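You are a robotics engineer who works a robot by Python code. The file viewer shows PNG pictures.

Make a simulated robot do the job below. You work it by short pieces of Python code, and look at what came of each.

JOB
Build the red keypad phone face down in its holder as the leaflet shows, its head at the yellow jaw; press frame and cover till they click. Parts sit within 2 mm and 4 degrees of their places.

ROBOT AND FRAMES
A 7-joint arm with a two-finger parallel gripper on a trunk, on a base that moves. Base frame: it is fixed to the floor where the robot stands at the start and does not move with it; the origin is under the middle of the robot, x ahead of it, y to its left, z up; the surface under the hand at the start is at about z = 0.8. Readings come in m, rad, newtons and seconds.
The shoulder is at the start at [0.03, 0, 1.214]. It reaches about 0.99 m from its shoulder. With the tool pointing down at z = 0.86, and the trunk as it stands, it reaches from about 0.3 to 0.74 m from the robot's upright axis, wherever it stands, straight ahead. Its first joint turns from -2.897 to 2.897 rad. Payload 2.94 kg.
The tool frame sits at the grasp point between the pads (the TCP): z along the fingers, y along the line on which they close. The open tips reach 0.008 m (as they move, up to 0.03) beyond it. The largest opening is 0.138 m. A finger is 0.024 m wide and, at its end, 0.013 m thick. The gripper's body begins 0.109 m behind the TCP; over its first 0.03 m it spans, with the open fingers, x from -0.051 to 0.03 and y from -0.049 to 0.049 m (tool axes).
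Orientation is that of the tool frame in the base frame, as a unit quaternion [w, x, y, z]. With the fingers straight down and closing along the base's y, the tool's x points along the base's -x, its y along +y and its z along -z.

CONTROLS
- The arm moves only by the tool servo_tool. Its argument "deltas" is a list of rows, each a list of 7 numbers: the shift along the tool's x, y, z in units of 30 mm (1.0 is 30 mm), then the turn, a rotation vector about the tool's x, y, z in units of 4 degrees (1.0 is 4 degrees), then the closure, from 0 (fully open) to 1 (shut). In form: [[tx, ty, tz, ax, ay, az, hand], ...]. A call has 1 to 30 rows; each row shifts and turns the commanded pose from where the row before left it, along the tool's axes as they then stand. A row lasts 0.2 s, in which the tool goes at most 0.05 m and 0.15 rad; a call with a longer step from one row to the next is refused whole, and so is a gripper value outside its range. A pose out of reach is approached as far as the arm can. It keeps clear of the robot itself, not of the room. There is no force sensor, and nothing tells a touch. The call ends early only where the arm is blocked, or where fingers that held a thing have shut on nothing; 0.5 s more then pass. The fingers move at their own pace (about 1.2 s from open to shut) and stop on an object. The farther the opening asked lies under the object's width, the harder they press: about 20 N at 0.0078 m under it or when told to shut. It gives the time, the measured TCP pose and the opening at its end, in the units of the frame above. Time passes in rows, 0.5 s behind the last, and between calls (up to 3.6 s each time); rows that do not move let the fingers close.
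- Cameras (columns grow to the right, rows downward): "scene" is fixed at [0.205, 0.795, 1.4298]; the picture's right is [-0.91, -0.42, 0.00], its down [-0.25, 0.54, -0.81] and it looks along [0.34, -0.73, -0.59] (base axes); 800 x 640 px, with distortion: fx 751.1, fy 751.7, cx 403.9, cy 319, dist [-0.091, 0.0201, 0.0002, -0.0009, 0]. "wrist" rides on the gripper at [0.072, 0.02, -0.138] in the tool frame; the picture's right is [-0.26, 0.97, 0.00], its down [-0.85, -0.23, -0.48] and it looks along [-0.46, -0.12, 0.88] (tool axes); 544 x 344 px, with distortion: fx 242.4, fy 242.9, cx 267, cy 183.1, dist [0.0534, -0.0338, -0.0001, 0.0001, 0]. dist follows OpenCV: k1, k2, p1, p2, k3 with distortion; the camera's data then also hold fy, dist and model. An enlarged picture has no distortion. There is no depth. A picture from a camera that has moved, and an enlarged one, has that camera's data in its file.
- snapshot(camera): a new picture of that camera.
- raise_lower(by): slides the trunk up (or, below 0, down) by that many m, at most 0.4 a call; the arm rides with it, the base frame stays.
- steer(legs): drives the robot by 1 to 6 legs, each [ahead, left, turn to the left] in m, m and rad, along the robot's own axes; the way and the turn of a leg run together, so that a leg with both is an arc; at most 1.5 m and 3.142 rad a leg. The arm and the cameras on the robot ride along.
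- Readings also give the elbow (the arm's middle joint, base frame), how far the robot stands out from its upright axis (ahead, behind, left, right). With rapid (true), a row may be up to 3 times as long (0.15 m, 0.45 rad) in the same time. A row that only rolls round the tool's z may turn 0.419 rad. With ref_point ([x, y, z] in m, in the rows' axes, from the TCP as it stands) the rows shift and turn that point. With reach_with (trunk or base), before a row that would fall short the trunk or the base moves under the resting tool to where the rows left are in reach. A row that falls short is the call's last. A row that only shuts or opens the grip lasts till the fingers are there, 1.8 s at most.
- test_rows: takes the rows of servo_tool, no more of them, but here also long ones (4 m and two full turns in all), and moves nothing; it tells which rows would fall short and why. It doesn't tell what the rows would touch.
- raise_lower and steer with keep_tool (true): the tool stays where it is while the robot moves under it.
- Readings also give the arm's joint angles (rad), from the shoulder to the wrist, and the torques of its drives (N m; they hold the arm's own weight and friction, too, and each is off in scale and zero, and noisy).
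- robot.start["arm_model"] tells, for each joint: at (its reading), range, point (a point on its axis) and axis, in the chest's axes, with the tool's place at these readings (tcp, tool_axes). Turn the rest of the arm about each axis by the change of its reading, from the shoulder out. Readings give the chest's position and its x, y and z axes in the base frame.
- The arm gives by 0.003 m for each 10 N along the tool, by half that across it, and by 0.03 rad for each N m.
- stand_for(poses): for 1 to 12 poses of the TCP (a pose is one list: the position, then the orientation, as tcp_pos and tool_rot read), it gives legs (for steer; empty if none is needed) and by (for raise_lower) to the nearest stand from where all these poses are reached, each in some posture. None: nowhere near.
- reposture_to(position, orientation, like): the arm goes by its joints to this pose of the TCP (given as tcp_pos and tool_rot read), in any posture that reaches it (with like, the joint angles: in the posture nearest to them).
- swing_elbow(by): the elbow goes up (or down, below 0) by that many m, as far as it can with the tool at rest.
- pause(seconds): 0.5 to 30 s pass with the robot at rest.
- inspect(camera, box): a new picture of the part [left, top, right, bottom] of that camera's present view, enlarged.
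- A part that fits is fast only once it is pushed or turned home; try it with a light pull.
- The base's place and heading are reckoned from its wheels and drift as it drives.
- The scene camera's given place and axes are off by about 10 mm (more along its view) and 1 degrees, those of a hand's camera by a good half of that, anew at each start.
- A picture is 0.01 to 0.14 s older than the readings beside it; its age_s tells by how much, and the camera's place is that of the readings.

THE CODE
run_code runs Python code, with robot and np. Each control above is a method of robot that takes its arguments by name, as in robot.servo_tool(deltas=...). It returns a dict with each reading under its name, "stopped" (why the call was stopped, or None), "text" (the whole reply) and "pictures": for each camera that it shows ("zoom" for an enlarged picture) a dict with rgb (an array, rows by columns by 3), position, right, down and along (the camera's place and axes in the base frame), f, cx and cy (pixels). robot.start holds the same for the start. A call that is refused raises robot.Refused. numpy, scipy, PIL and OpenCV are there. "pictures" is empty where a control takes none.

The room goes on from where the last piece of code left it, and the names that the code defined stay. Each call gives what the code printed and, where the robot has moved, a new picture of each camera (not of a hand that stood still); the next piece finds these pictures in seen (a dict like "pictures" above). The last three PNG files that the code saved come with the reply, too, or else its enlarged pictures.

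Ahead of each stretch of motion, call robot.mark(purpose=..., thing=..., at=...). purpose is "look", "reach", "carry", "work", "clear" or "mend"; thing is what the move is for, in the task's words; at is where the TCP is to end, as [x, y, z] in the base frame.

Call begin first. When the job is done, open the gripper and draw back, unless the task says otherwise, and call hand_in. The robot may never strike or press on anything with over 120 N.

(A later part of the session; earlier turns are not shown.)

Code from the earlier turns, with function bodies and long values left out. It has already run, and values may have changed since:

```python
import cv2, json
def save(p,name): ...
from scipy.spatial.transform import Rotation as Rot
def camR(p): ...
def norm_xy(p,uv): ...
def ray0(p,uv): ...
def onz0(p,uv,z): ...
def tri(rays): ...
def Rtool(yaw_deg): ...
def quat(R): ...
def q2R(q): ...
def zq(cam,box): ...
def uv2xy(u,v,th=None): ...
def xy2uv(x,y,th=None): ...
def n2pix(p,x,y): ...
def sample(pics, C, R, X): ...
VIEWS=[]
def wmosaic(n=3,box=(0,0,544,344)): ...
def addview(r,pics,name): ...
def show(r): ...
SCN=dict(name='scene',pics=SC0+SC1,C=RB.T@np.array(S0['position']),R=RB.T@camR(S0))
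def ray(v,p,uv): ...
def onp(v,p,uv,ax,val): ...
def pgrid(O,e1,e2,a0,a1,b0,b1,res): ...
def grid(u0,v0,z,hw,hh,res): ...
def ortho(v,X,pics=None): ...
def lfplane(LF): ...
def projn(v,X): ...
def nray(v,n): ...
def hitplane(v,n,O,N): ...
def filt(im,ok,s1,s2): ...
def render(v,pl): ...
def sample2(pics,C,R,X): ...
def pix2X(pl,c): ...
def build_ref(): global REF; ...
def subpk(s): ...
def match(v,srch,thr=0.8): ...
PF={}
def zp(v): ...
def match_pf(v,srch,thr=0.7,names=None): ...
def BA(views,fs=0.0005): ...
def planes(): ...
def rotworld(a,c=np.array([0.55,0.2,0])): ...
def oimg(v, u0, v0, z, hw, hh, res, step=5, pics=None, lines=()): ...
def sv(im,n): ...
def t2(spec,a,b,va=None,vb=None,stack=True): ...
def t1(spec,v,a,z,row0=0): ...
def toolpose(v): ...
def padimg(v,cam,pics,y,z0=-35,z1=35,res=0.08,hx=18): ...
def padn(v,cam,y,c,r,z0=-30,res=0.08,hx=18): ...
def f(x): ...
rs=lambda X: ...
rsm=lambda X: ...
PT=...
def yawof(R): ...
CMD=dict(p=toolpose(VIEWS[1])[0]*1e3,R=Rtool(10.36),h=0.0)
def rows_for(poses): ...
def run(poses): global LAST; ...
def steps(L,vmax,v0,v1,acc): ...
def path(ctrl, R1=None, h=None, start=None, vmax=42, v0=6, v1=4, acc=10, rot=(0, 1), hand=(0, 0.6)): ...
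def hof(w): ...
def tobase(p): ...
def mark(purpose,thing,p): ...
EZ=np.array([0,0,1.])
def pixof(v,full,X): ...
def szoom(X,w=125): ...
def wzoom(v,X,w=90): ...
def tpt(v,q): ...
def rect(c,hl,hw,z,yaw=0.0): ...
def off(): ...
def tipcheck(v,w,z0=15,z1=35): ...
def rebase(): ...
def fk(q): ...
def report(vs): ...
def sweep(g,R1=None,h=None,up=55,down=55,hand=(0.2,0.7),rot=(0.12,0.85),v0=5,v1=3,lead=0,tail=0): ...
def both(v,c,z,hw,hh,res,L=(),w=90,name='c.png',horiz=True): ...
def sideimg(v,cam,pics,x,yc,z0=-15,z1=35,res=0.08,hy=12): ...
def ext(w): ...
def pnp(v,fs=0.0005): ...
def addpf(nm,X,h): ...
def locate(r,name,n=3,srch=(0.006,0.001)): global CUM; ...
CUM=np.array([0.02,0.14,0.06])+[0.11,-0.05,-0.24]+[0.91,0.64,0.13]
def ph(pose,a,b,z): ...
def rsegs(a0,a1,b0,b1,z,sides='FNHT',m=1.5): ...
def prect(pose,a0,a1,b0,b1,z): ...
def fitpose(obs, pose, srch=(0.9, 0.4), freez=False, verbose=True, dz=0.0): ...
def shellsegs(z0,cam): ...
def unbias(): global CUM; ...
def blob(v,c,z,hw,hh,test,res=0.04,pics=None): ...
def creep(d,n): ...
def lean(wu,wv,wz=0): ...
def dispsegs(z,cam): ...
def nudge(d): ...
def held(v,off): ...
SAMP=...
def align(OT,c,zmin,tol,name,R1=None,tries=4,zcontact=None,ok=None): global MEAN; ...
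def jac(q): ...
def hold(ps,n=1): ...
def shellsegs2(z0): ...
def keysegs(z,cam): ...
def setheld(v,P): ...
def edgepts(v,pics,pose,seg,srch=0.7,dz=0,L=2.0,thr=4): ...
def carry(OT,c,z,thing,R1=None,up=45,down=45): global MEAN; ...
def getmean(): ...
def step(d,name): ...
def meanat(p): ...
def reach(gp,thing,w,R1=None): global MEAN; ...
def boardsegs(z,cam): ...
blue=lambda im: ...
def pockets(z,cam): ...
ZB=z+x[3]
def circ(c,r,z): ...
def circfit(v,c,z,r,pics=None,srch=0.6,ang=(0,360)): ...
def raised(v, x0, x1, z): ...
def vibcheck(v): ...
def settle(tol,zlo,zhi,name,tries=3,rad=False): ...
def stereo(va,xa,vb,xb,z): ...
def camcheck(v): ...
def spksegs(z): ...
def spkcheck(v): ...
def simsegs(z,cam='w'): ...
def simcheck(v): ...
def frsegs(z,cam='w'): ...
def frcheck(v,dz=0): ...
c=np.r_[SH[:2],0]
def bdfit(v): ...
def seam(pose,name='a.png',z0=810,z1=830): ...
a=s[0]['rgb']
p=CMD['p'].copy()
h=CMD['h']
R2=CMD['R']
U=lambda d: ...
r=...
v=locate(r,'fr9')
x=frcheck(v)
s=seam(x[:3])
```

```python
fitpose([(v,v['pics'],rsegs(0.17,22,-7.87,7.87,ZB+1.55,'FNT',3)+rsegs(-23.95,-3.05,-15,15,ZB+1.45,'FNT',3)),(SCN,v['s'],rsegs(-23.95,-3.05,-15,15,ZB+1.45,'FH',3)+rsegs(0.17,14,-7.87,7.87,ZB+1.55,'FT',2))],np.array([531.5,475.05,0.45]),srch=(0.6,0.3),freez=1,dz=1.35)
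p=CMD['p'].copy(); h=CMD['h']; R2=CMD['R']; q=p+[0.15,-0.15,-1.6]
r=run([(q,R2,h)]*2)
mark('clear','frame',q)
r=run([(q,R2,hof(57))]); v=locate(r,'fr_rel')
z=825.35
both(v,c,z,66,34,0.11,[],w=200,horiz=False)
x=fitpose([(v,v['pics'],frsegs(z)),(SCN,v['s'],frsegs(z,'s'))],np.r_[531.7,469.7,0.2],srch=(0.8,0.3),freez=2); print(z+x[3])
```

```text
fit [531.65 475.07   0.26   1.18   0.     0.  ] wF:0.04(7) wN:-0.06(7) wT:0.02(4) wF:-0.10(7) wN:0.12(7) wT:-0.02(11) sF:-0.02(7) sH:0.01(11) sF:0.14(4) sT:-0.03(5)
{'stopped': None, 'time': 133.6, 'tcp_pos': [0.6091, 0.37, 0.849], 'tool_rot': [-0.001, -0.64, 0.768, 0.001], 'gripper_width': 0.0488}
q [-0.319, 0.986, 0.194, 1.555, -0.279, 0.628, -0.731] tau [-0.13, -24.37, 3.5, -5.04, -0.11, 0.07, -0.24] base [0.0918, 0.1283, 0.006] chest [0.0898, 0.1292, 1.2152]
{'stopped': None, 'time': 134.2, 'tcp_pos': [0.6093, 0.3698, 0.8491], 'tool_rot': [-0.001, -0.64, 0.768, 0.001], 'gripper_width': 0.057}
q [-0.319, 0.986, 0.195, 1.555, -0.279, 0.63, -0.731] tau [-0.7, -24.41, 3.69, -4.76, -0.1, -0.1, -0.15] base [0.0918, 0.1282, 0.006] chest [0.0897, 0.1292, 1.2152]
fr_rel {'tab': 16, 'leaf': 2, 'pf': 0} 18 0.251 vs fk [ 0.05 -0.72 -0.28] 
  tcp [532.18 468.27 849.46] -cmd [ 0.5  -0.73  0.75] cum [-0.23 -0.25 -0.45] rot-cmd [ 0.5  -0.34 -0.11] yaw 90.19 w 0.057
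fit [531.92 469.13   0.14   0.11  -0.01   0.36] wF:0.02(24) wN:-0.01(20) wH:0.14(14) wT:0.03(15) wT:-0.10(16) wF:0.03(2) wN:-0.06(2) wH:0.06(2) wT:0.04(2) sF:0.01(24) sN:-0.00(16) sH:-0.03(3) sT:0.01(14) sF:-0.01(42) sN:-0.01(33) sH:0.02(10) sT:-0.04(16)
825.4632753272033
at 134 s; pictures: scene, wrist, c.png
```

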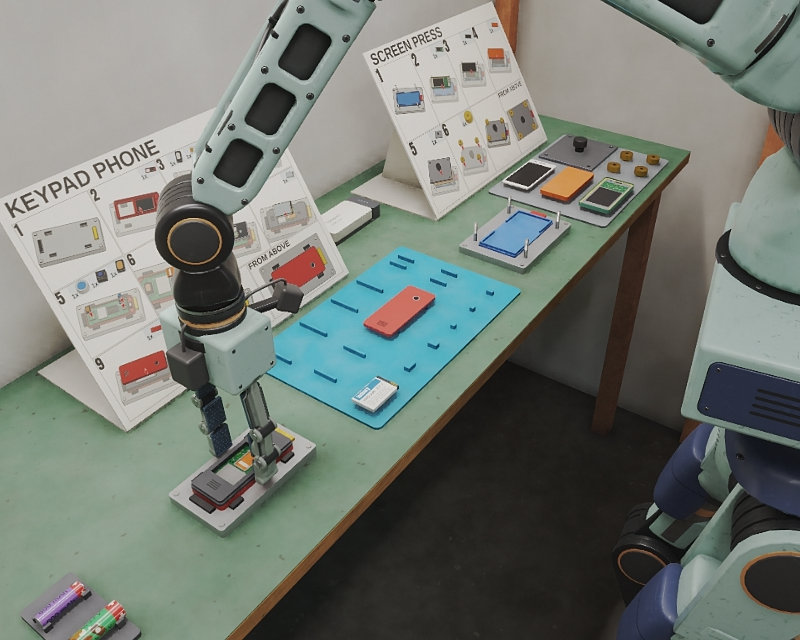

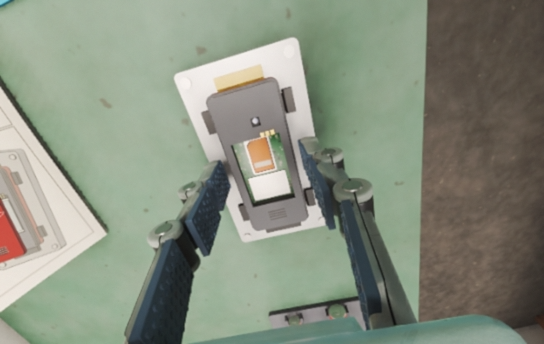

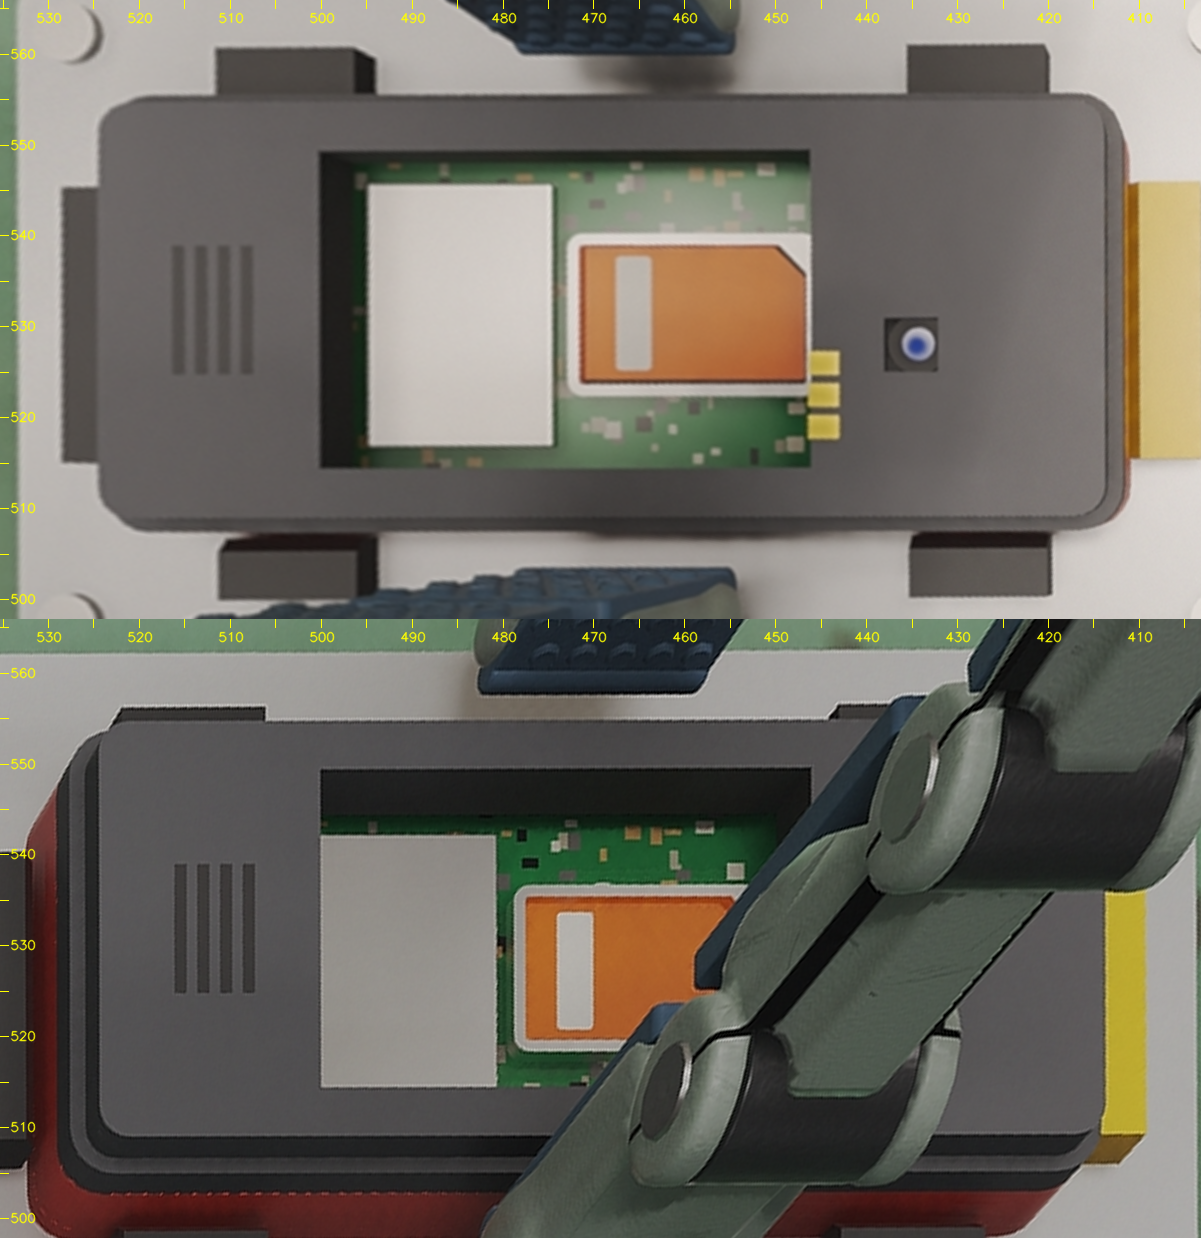

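```python
FR=x[:3].copy()
def prof(pose,s,side,l0,l1,z0=810,z1=831):
    t=np.radians(pose[2]); ea=np.array([np.sin(t),-np.cos(t),0]); eb=np.array([np.cos(t),np.sin(t),0])
    O,e=(ph(pose,0,-24.4,0),ea) if side=='N' else (ph(pose,-57,0,0),-eb)
    X=pgrid(O*1e-3,e,EZ,l0*1e-3,l1*1e-3,z0*1e-3,z1*1e-3,0.025e-3); im=sample2(s,SCN['C'],SCN['R'],X)[0]
    pr=cv2.GaussianBlur(im.mean(1).astype(np.float32),(1,0),sigmaX=0.01,sigmaY=1.5); g=np.linalg.norm(np.gradient(pr,axis=0),axis=1)
    pk=[i for i in range(1,len(g)-1) if g[i]>=g[i-1] and g[i]>g[i+1] and g[i]>0.9]
    print(side,l0,l1,[(round(z0+i*0.025,2),round(float(g[i]),1)) for i in pk])
s=seam(FR)
for a in [('N',-30,-15),('N',-48,-36),('N',25,30),('N',36,48),('T',-18,-5),('T',5,18)]: prof(FR,s,*a)
bdfit(v)
a=s[0]['rgb']; sv(cv2.resize((255*np.clip(a[330:580,250:650]/190,0,1)**0.7).astype(np.uint8),None,fx=3,fy=3,interpolation=cv2.INTER_CUBIC),'b.png')
b=wzoom(v,ph(FR,57,-10,820),70)['rgb']; sv(cv2.resize(b,None,fx=2,fy=2,interpolation=cv2.INTER_CUBIC),'c.png')
```

```text
N -30 -15 [(810.1, 3.0), (811.88, 4.9), (818.98, 5.0), (821.98, 5.3), (823.62, 1.3), (824.2, 1.3), (827.12, 1.0), (827.45, 8.4), (827.77, 1.0)]
N -48 -36 [(813.25, 2.8), (813.88, 1.3), (818.98, 4.2), (822.0, 6.4), (823.62, 1.5), (824.23, 1.4), (827.15, 1.1), (827.48, 8.9), (827.77, 1.0)]
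N 25 30 [(810.1, 3.8), (811.92, 2.7), (818.88, 2.8), (819.62, 1.2), (819.95, 9.8), (820.3, 6.9)]
N 36 48 [(813.42, 4.2), (814.02, 1.1), (818.88, 3.6), (821.9, 7.5), (822.25, 1.0), (823.52, 1.9), (824.15, 1.7), (827.05, 1.2), (827.38, 10.1), (827.73, 1.2)]
T -18 -5 [(811.9, 3.1), (819.17, 3.8), (822.17, 4.9), (825.67, 3.3), (828.85, 6.7)]
T 5 18 [(812.1, 3.4), (813.9, 1.0), (819.15, 2.8), (822.17, 5.1), (825.7, 3.8), (828.85, 7.2)]
fit [532.02 474.39   0.28  -0.     0.     0.  ] wF:0.05(7) wN:-0.04(7) wT:0.02(4) wF:-0.07(7) wN:0.16(7) wT:-0.02(11) sF:-0.05(7) sH:0.03(11) sF:0.07(4) sT:-0.03(5)
at 134 s; pictures: a.png, b.png, c.png
```

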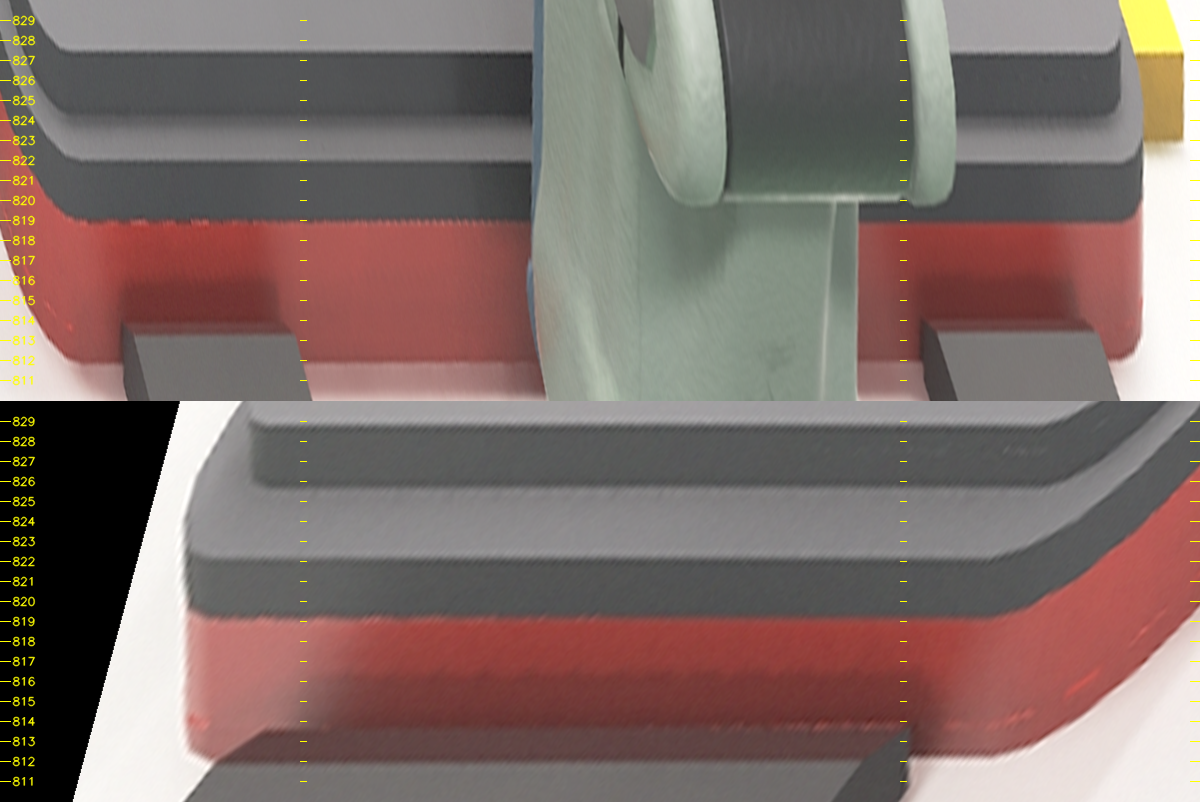

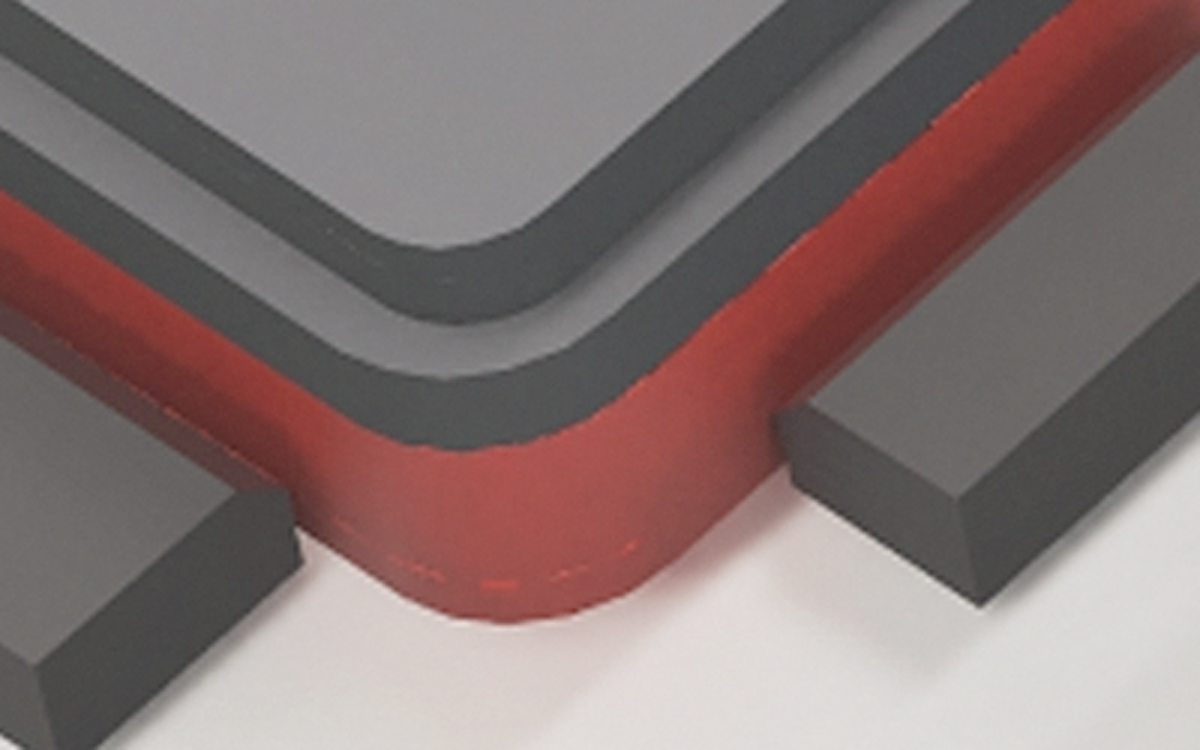

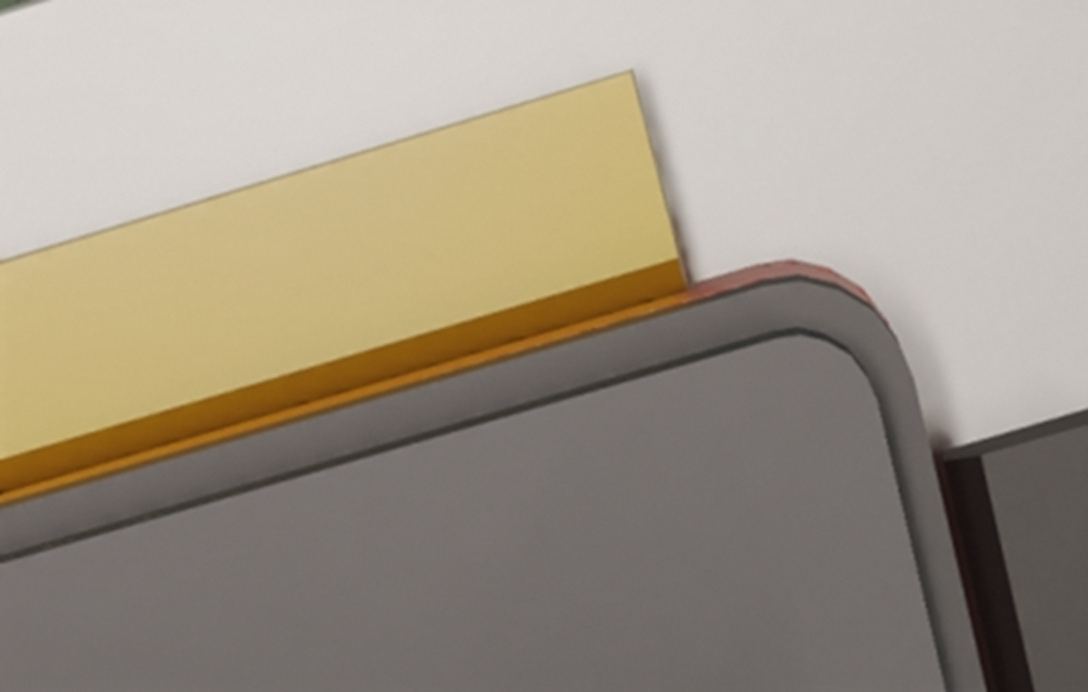

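```python
s=[szoom(PT['batt'],100)]; B=PT['batt']
sv(oimg(SCN,B[0],B[1],B[2],36,26,0.06,lines=[rect(B,26.5,17,B[2],0)],pics=s),'a.png'); SB=s
gp=np.array([487.1,288.4,843.2])
r=reach(gp,'battery',43,R1=Rtool(89.95)); v=locate(r,'bt0')
HS=[szoom(PT['holder'],130)]
both(v,B,B[2],36,26,0.115,[rect(B,26.5,17,B[2],0)],w=130)
print('lip',held(v,np.array([0,0,27.6])))
sv(oimg(SCN,FR[0],FR[1],825.4,66,32,0.11,lines=[prect(FR,-31,22.92,-17.44,17.44,825.4)],pics=HS),'h.png')
```

```text
{'stopped': None, 'time': 137.1, 'tcp_pos': [0.5322, 0.2017, 0.8414], 'tool_rot': [0.0, -0.641, 0.768, 0.0], 'gripper_width': 0.0436}
q [-0.045, 0.813, 0.147, 2.04, -0.353, 0.311, -0.902] tau [-0.71, -20.23, 3.06, -2.84, -0.07, -0.04, -0.21] base [0.0918, 0.1282, 0.006] chest [0.0897, 0.1291, 1.2152]
bt0 {'tab': 6, 'leaf': 5, 'pf': 0} 11 0.242 vs fk [-0.55 -0.33  0.08] 
  tcp [486.35 288.3  842.34] -cmd [-0.75 -0.1  -0.86] cum [-0.74  0.08 -1.05] rot-cmd [ 0.29 -0.26  0.22] yaw 90.17 w 0.0436
lip [486.4781 288.4442 814.7377]
at 137 s; pictures: scene, wrist, a.png, c.png, h.png
```

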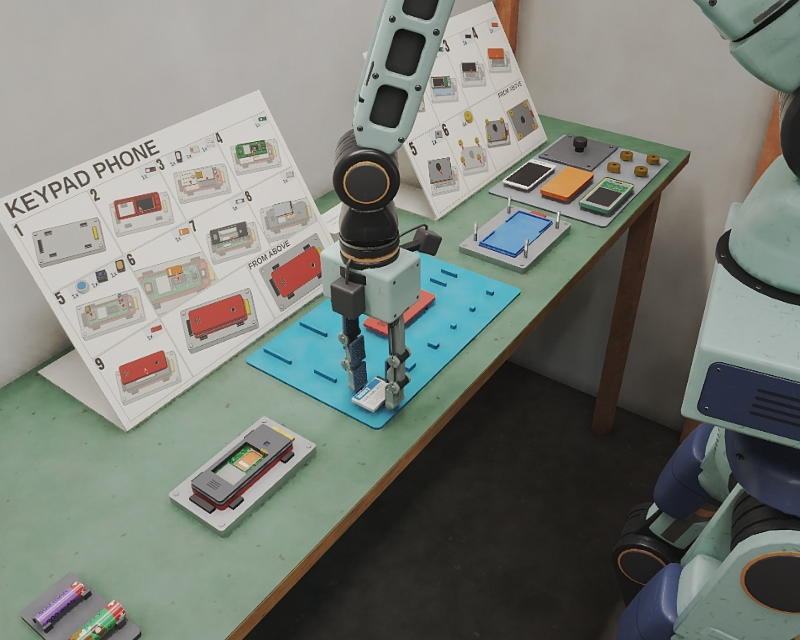

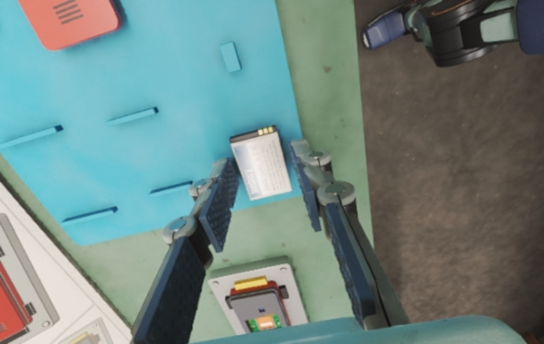

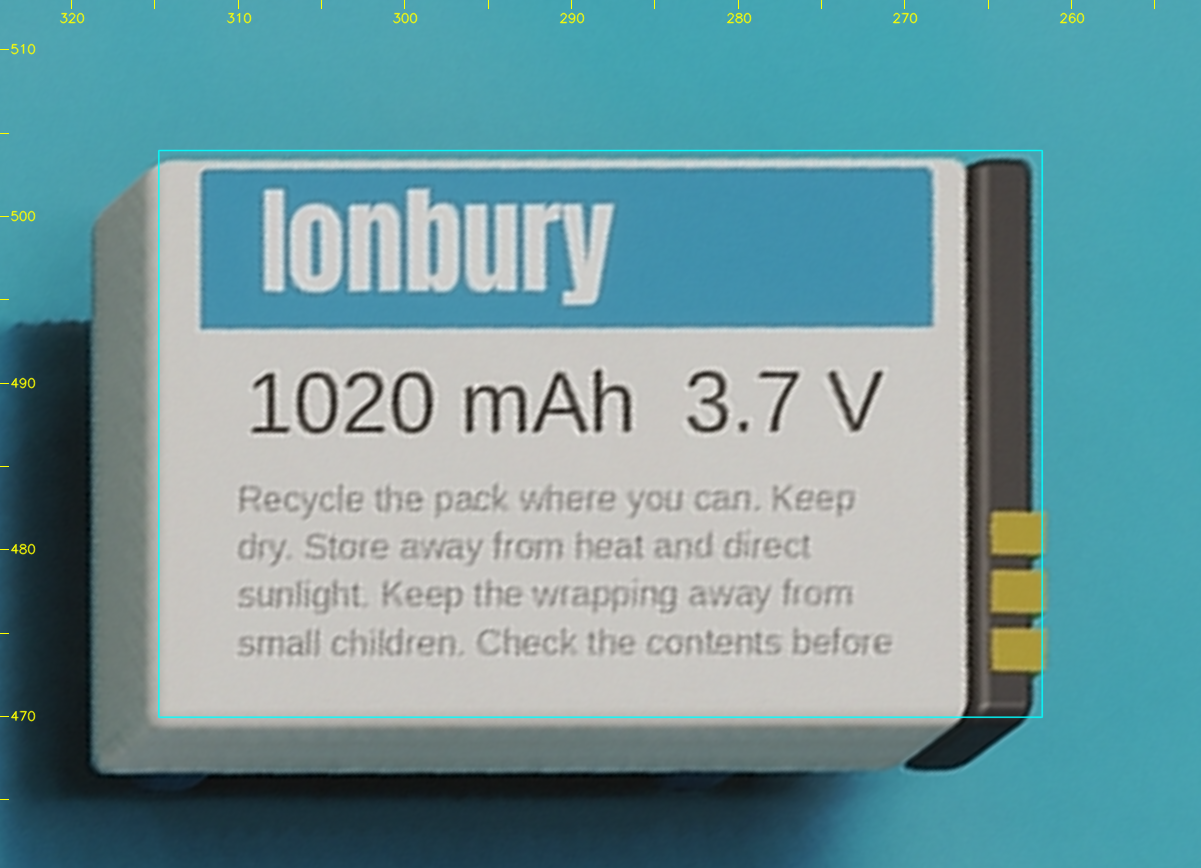

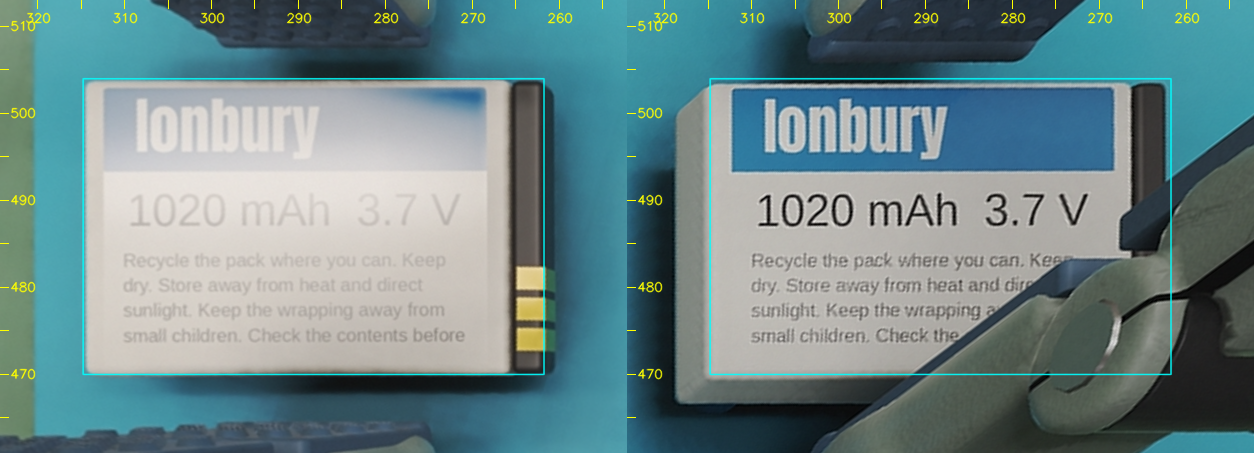

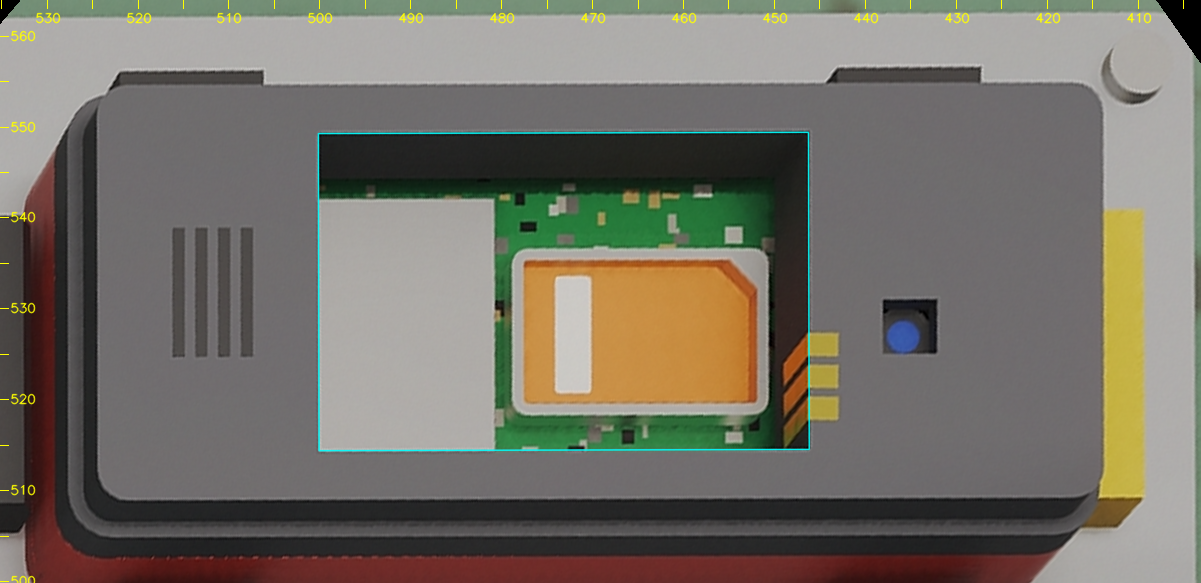

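```python
def btsegs(z,cam='w'):
    return rsegs(-24.0,19.95,6.38,15.9,z,'FNHT',1)+(rsegs(23.4,26.4,-14.3,-4.7,z,'FN',0.4) if cam=='w' else [])
x0=fitpose([(v,v['pics'],btsegs(B[2])),(SCN,SB,btsegs(B[2]))],np.r_[B[:2],0.1],srch=(0.4,0.25),freez=1)
for k in ('b2','b3'): PF.pop(k,None)
r=run([(CMD['p'],CMD['R'],hof(28.5))]*2); v=locate(r,'bt1')
both(v,B,B[2],36,26,0.115,[rect(B,26.5,17,B[2],0)],w=130)
x1=fitpose([(v,v['pics'],btsegs(B[2])),(SCN,v['s'],btsegs(B[2],'s'))],np.r_[B[:2]-[0.5,0],0.1],srch=(0.4,0.25),freez=2,dz=0.1)
FRs=fitpose([(SCN,HS,frsegs(825.46,'s'))],FR,srch=(0.5,0.3))
```

```text
fit [486.96 288.29   0.12   0.05   0.     0.  ] wF:0.06(20) wN:-0.02(20) wH:0.00(2) wT:-0.06(3) wF:0.00(1) wN:-0.02(1) sF:0.02(20) sN:-0.06(20) sH:0.03(3) sT:0.02(3) sF:-0.05(1) sN:-0.00(1)
{'stopped': None, 'time': 138.3, 'tcp_pos': [0.5323, 0.2017, 0.8415], 'tool_rot': [0.0, -0.641, 0.768, 0.0], 'gripper_width': 0.034}
q [-0.045, 0.813, 0.145, 2.04, -0.353, 0.311, -0.902] tau [-0.66, -19.58, 3.2, -3.37, -0.04, -0.05, -0.19] base [0.0918, 0.1283, 0.006] chest [0.0897, 0.1292, 1.2152]
bt1 {'tab': 5, 'leaf': 5, 'pf': 0} 10 0.302 vs fk [-0.25  1.06  0.2 ] 
  tcp [486.43 288.3  842.46] -cmd [ 0.07 -0.01  0.12] cum [-0.67  0.07 -0.93] rot-cmd [ 0.27 -0.35  0.22] yaw 90.17 w 0.034
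fit [486.5  288.3    0.11  -0.05   0.02   1.3 ] wF:0.02(18) wN:-0.02(20) wH:0.03(3) wT:0.00(2) wF:0.01(1) wN:-0.01(1) sF:-0.00(20) sN:0.01(20) sH:-0.02(3) sT:-0.01(3)
fit [531.88 469.15   0.16   0.     0.     0.  ] sF:0.07(24) sN:-0.03(24) sH:0.08(15) sT:-0.01(15) sF:0.05(49) sN:-0.07(49) sH:0.02(16) sT:-0.06(16) sF:0.02(2) sN:-0.07(2) sH:0.05(2) sT:0.00(2)
at 138 s; pictures: scene, wrist, c.png
```

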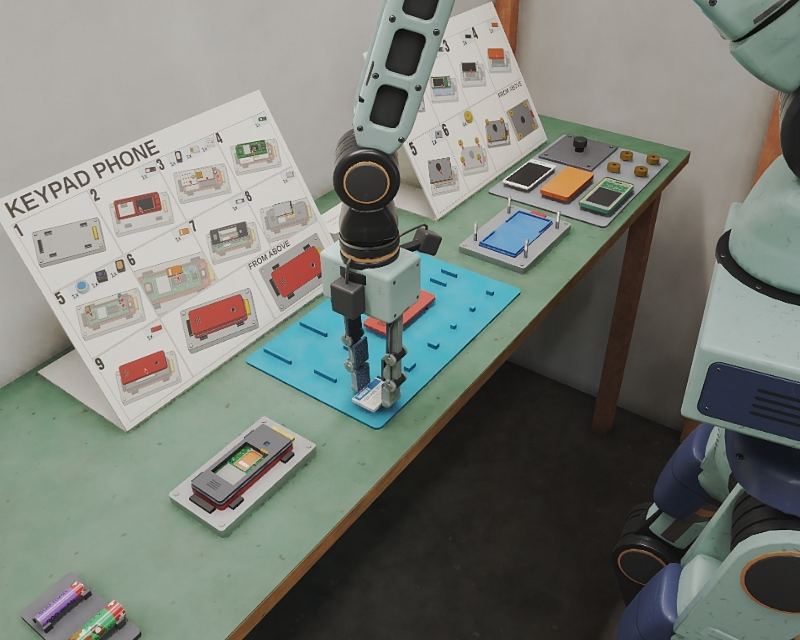

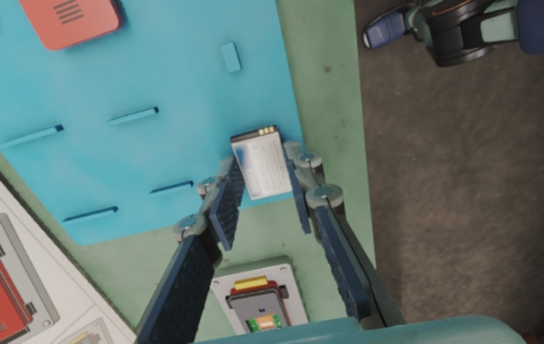

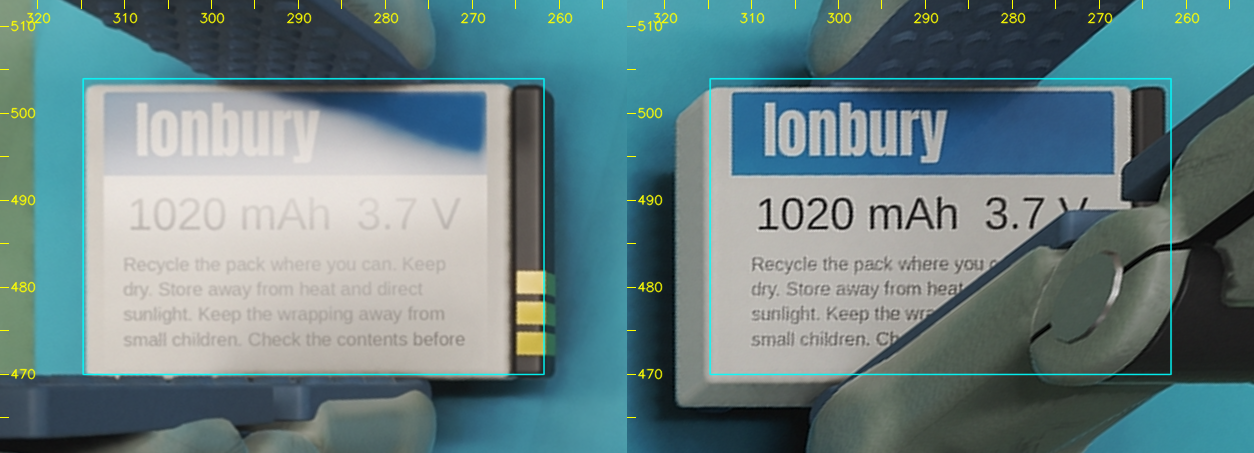

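```python
FR=np.array([531.91,469.14,0.15]); ZF=825.45
OL=setheld(v,np.r_[486.49,288.28,816.87]); OT=OL+[0,0,5.0]; print(OL)
c=ph(FR,-4.04,0,0)
r=carry(OT,c,857.9,'battery',R1=Rtool(90.1)); v=locate(r,'bt2'); SAMP.append(CUM.copy())
def btcheck(v):
    P=held(v,OL); z=P[2]
    both(v,c,z,36,26,0.115,[prect(FR,-31,22.92,-17.44,17.44,z),prect(FR,-31,22.92,-17.44,17.44,ZF)],w=130)
    x=fitpose([(v,v['pics'],btsegs(z)),(SCN,v['s'],btsegs(z,'s')[:2]+btsegs(z,'s')[3:])],np.r_[P[:2],0.15],srch=(0.5,0.25),freez=1)
    print('held',(held(v,OT)[:2]-c[:2]).round(2),'slip',(x[:2]-P[:2]).round(2),'bottom',(z+x[3]-5.55).round(2)); return x
x=btcheck(v)
```

```text
[ 0.1395  0.0908 25.5917]
{'stopped': None, 'time': 141.2, 'tcp_pos': [0.6104, 0.3755, 0.8578], 'tool_rot': [0.0, -0.641, 0.768, 0.0], 'gripper_width': 0.034}
q [-0.33, 0.972, 0.19, 1.55, -0.264, 0.644, -0.735] tau [-0.4, -24.76, 3.69, -4.66, -0.09, -0.08, -0.19] base [0.0918, 0.1283, 0.006] chest [0.0897, 0.1292, 1.2149]
bt2 {'tab': 19, 'leaf': 2, 'pf': 0} 21 0.167 vs fk [ 0.55 -0.58 -0.42] 
  tcp [532.29 473.37 857.75] -cmd [ 0.44  0.27 -0.15] cum [ 0.08  0.29 -0.45] rot-cmd [ 0.34 -0.28  0.08] yaw 90.18 w 0.034
fit [532.34 473.37   0.13  -0.02   0.     0.  ] wF:0.03(20) wN:-0.03(20) wH:0.01(3) wT:-0.00(3) wF:-0.01(1) wN:-0.02(1) sF:0.03(18) sN:-0.04(19) sT:-0.01(3)
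held [0.45 0.23] slip [ 0.01 -0.01] bottom 826.58
at 141 s; pictures: scene, wrist, c.png
```

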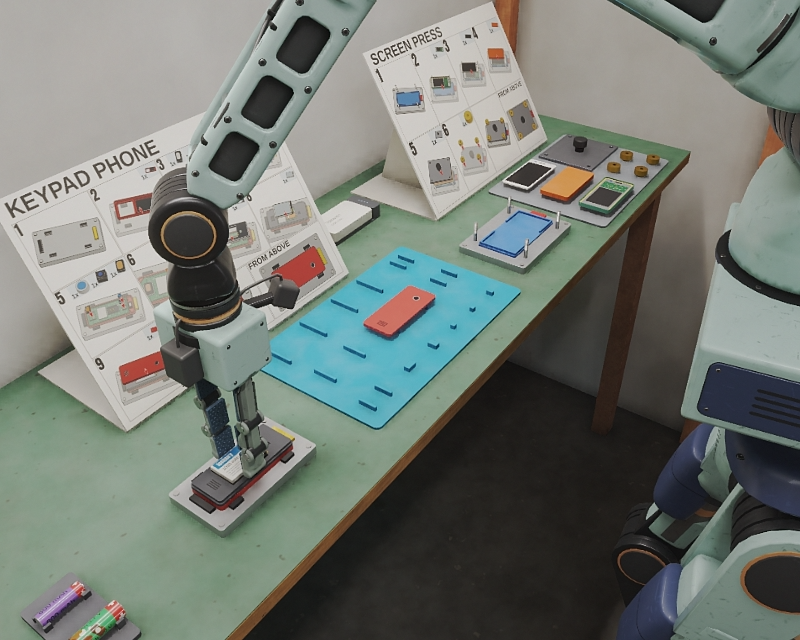

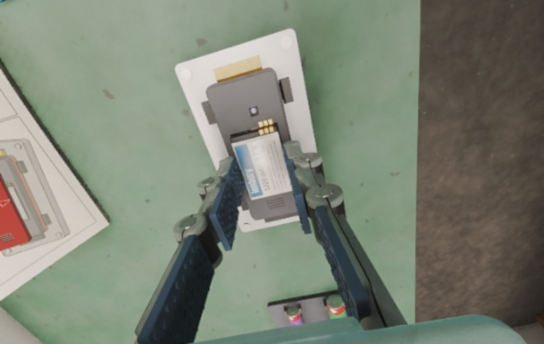

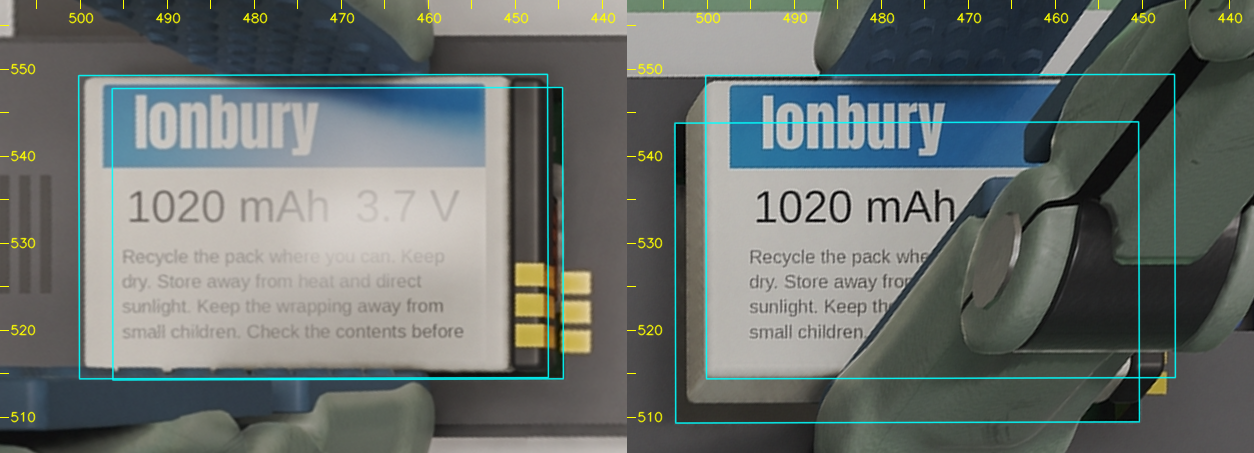

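```python
R2=Rot.from_rotvec([-0.25,0.65,0],degrees=True).as_matrix()@CMD['R']; p=CMD['p']+[0.15,0.08,0]; h=CMD['h']
r=run([(p,R2,h),(p+[0,0,-0.6],R2,h),(p+[0,0,-1.3],R2,h)]+[(p+[0,0,-2.05],R2,h)]*2); v=locate(r,'bt3'); x=btcheck(v)
```

```text
{'stopped': None, 'time': 142.3, 'tcp_pos': [0.6102, 0.3758, 0.8549], 'tool_rot': [-0.004, -0.639, 0.769, 0.001], 'gripper_width': 0.034}
q [-0.33, 0.981, 0.192, 1.538, -0.264, 0.656, -0.737] tau [-0.46, -24.12, 3.89, -4.98, -0.03, 0.11, -0.22] base [0.0918, 0.1283, 0.006] chest [0.0898, 0.1292, 1.2149]
bt3 {'tab': 19, 'leaf': 2, 'pf': 0} 21 0.163 vs fk [0.11 0.11 0.05] 
  tcp [532.19 473.85 855.79] -cmd [-0.26  0.39  0.09] cum [-0.18  0.68 -0.36] rot-cmd [ 0.28 -0.57  0.07] yaw 90.17 w 0.034
fit [532.07 473.67   0.22  -0.07   0.     0.  ] wF:0.02(20) wN:-0.02(20) wH:-0.03(3) wT:0.06(3) wF:-0.02(1) wN:-0.06(1) sF:0.01(18) sN:-0.01(18) sT:-0.01(3)
held [0.16 0.54] slip [ 0.01 -0.05] bottom 824.58
at 142 s; pictures: scene, wrist, c.png
```

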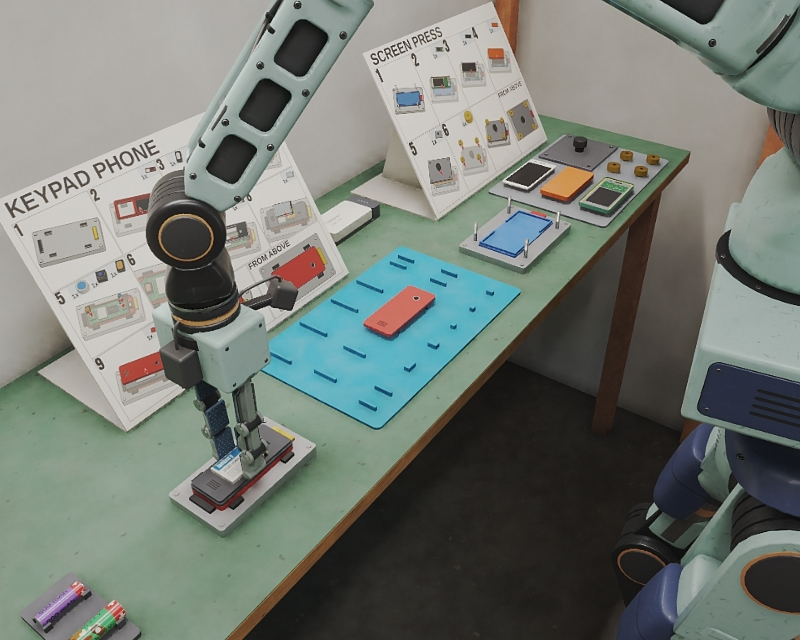

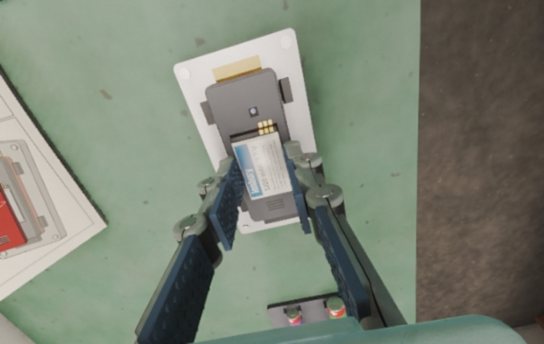

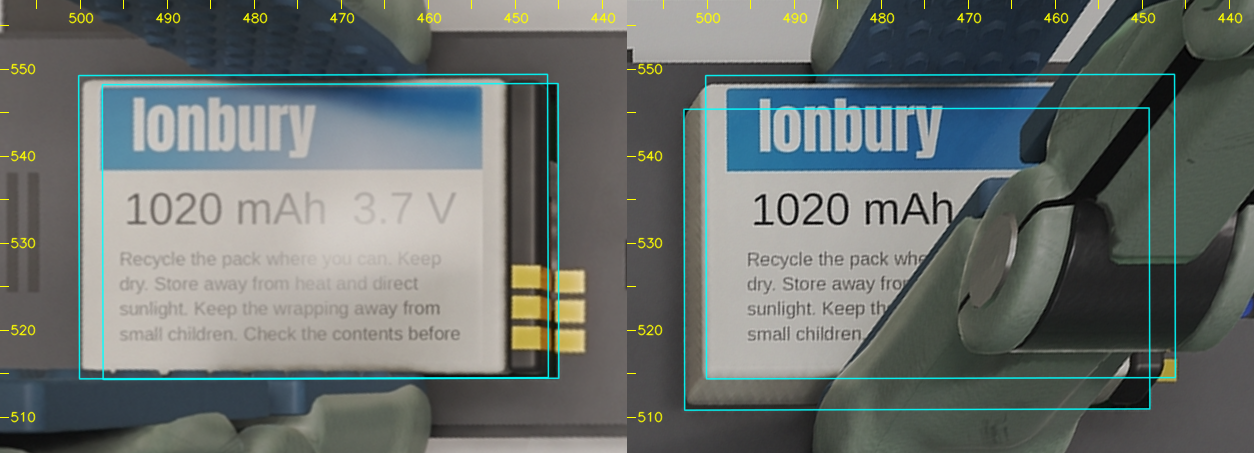

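```python
mark('clear','battery',CMD['p'])
r=run([(CMD['p'],CMD['R'],hof(42))]*2); v=locate(r,'bt_rel')
z=825.15
both(v,c,z,36,26,0.115,[prect(FR,-31,22.92,-17.44,17.44,ZF)],w=130)
x=fitpose([(v,v['pics'],btsegs(z)),(SCN,v['s'],btsegs(z,'s')[:2]+btsegs(z,'s')[3:])],np.r_[532.05,473.6,0.15],srch=(0.6,0.25),freez=1); print(x[:2]-c[:2],z+x[3])
```

```text
{'stopped': None, 'time': 143.1, 'tcp_pos': [0.6102, 0.3759, 0.855], 'tool_rot': [-0.003, -0.64, 0.768, 0.001], 'gripper_width': 0.0413}
q [-0.33, 0.981, 0.192, 1.538, -0.264, 0.656, -0.737] tau [-0.64, -24.3, 3.73, -5.07, -0.08, 0.01, -0.22] base [0.0918, 0.1283, 0.006] chest [0.0897, 0.1292, 1.2149]
bt_rel {'tab': 19, 'leaf': 2, 'pf': 0} 21 0.224 vs fk [ 0.11  0.08 -0.05] 
  tcp [532.3  473.93 855.74] -cmd [ 0.11  0.08 -0.05] cum [-0.07  0.76 -0.41] rot-cmd [ 0.29 -0.58  0.06] yaw 90.16 w 0.0413
fit [532.02 473.61   0.64  -0.     0.     0.  ] wF:0.04(20) wN:-0.03(20) wH:-0.00(3) wT:-0.04(3) wF:-0.01(1) wN:-0.04(1) sF:0.03(19) sN:-0.06(17) sT:0.04(3)
[0.1189 0.4336] 825.1480086334242
at 143 s; pictures: scene, wrist, c.png
```

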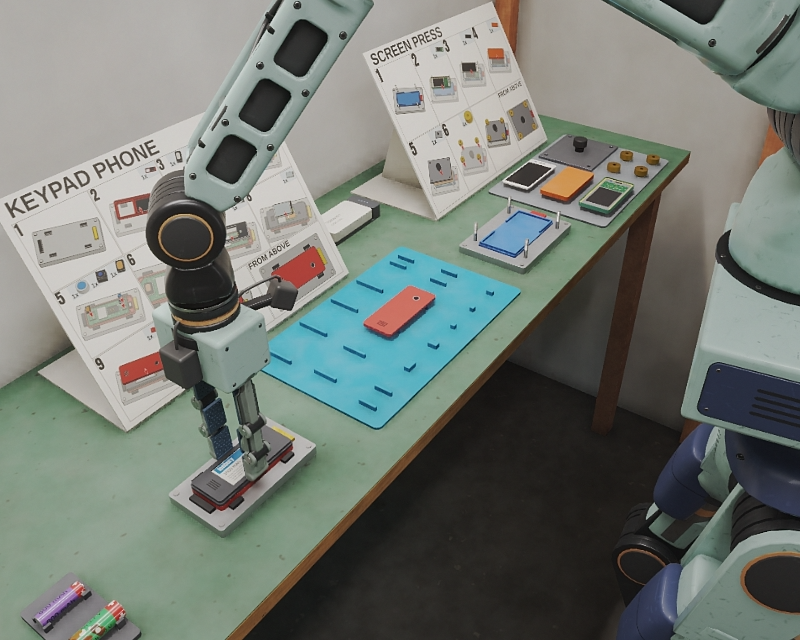

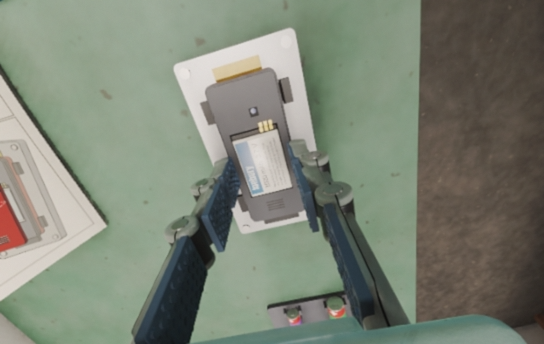

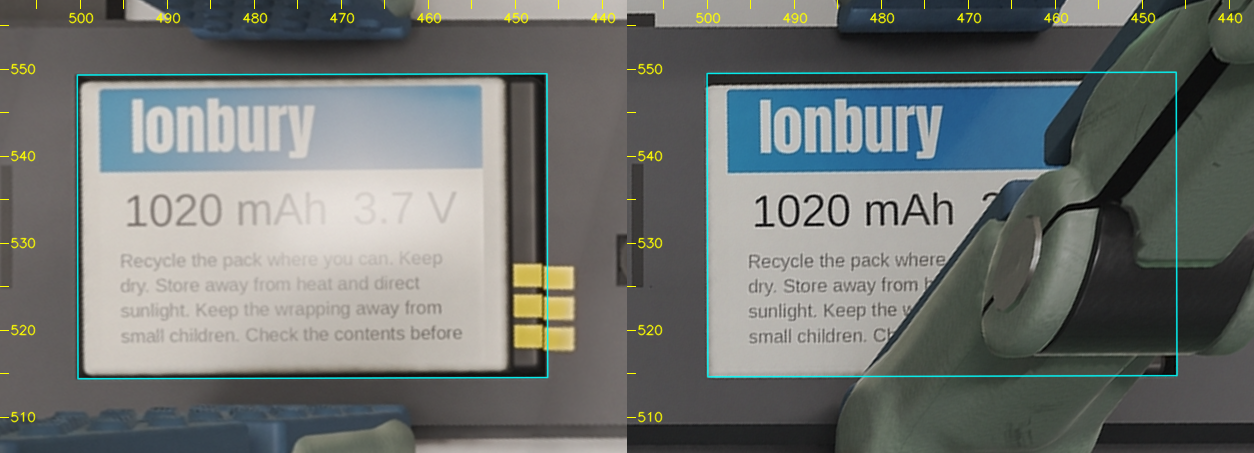

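```python
CV=PT['cover']; SCV=[szoom(CV,130)]
VB=v
gp=np.array([565.35,128.5,842.3])
r=reach(gp,'cover',58,R1=Rtool(89.95)); v=locate(r,'cv0')
HS=[szoom(PT['holder'],130)]
both(v,CV,CV[2],66,34,0.11,[rect(CV,57,24.4,CV[2],0.1)],w=200,horiz=False)
print('lip',held(v,np.array([0,0,27.45])))
def cvsegs(z,cam='w'): return rsegs(-57,57,-24.4,24.4,z,'FNHT',7)
x0=fitpose([(v,v['pics'],cvsegs(CV[2])),(SCN,SCV,cvsegs(CV[2]))],np.r_[CV[:2],0.1],srch=(0.5,0.25),freez=2)
FRs=fitpose([(SCN,HS,rsegs(-55.3,55.3,-22.78,22.78,ZF,'FNHT',6))],FR,srch=(0.7,0.3))
sv(oimg(SCN,FR[0],FR[1],825.4,66,32,0.11,lines=[prect(FRs,-55.3,55.3,-22.78,22.78,ZF)],pics=HS),'h.png')
```

```text
{'stopped': None, 'time': 146.6, 'tcp_pos': [0.5798, 0.0309, 0.8397], 'tool_rot': [-0.001, -0.641, 0.768, -0.001], 'gripper_width': 0.0573}
q [0.368, 0.887, 0.192, 1.852, -0.358, 0.438, -1.304] tau [-0.73, -22.06, 3.74, -3.56, -0.08, -0.17, -0.13] base [0.0918, 0.1283, 0.006] chest [0.0897, 0.1292, 1.2149]
cv0 {'tab': 5, 'leaf': 13, 'pf': 2} 20 0.467 vs fk [0.42 0.26 0.6 ] 
  tcp [565.55 129.52 840.78] -cmd [ 0.2   1.02 -1.52] cum [-0.02  1.43 -1.65] rot-cmd [ 0.33 -0.25  0.24] yaw 90.19 w 0.0573
lip [565.6655 129.6756 813.3353]
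fit [565.42 128.46   0.18  -0.07  -0.06   0.09] wF:0.08(50) wN:-0.07(50) wH:-0.16(17) wT:0.09(17) sF:-0.01(50) sN:0.00(50) sH:-0.02(17) sT:0.04(17)
fit [531.87 469.31   0.16   0.     0.     0.  ] sF:0.06(49) sN:-0.06(49) sH:0.04(16) sT:-0.04(16)
at 147 s; pictures: scene, wrist, c.png, h.png
```

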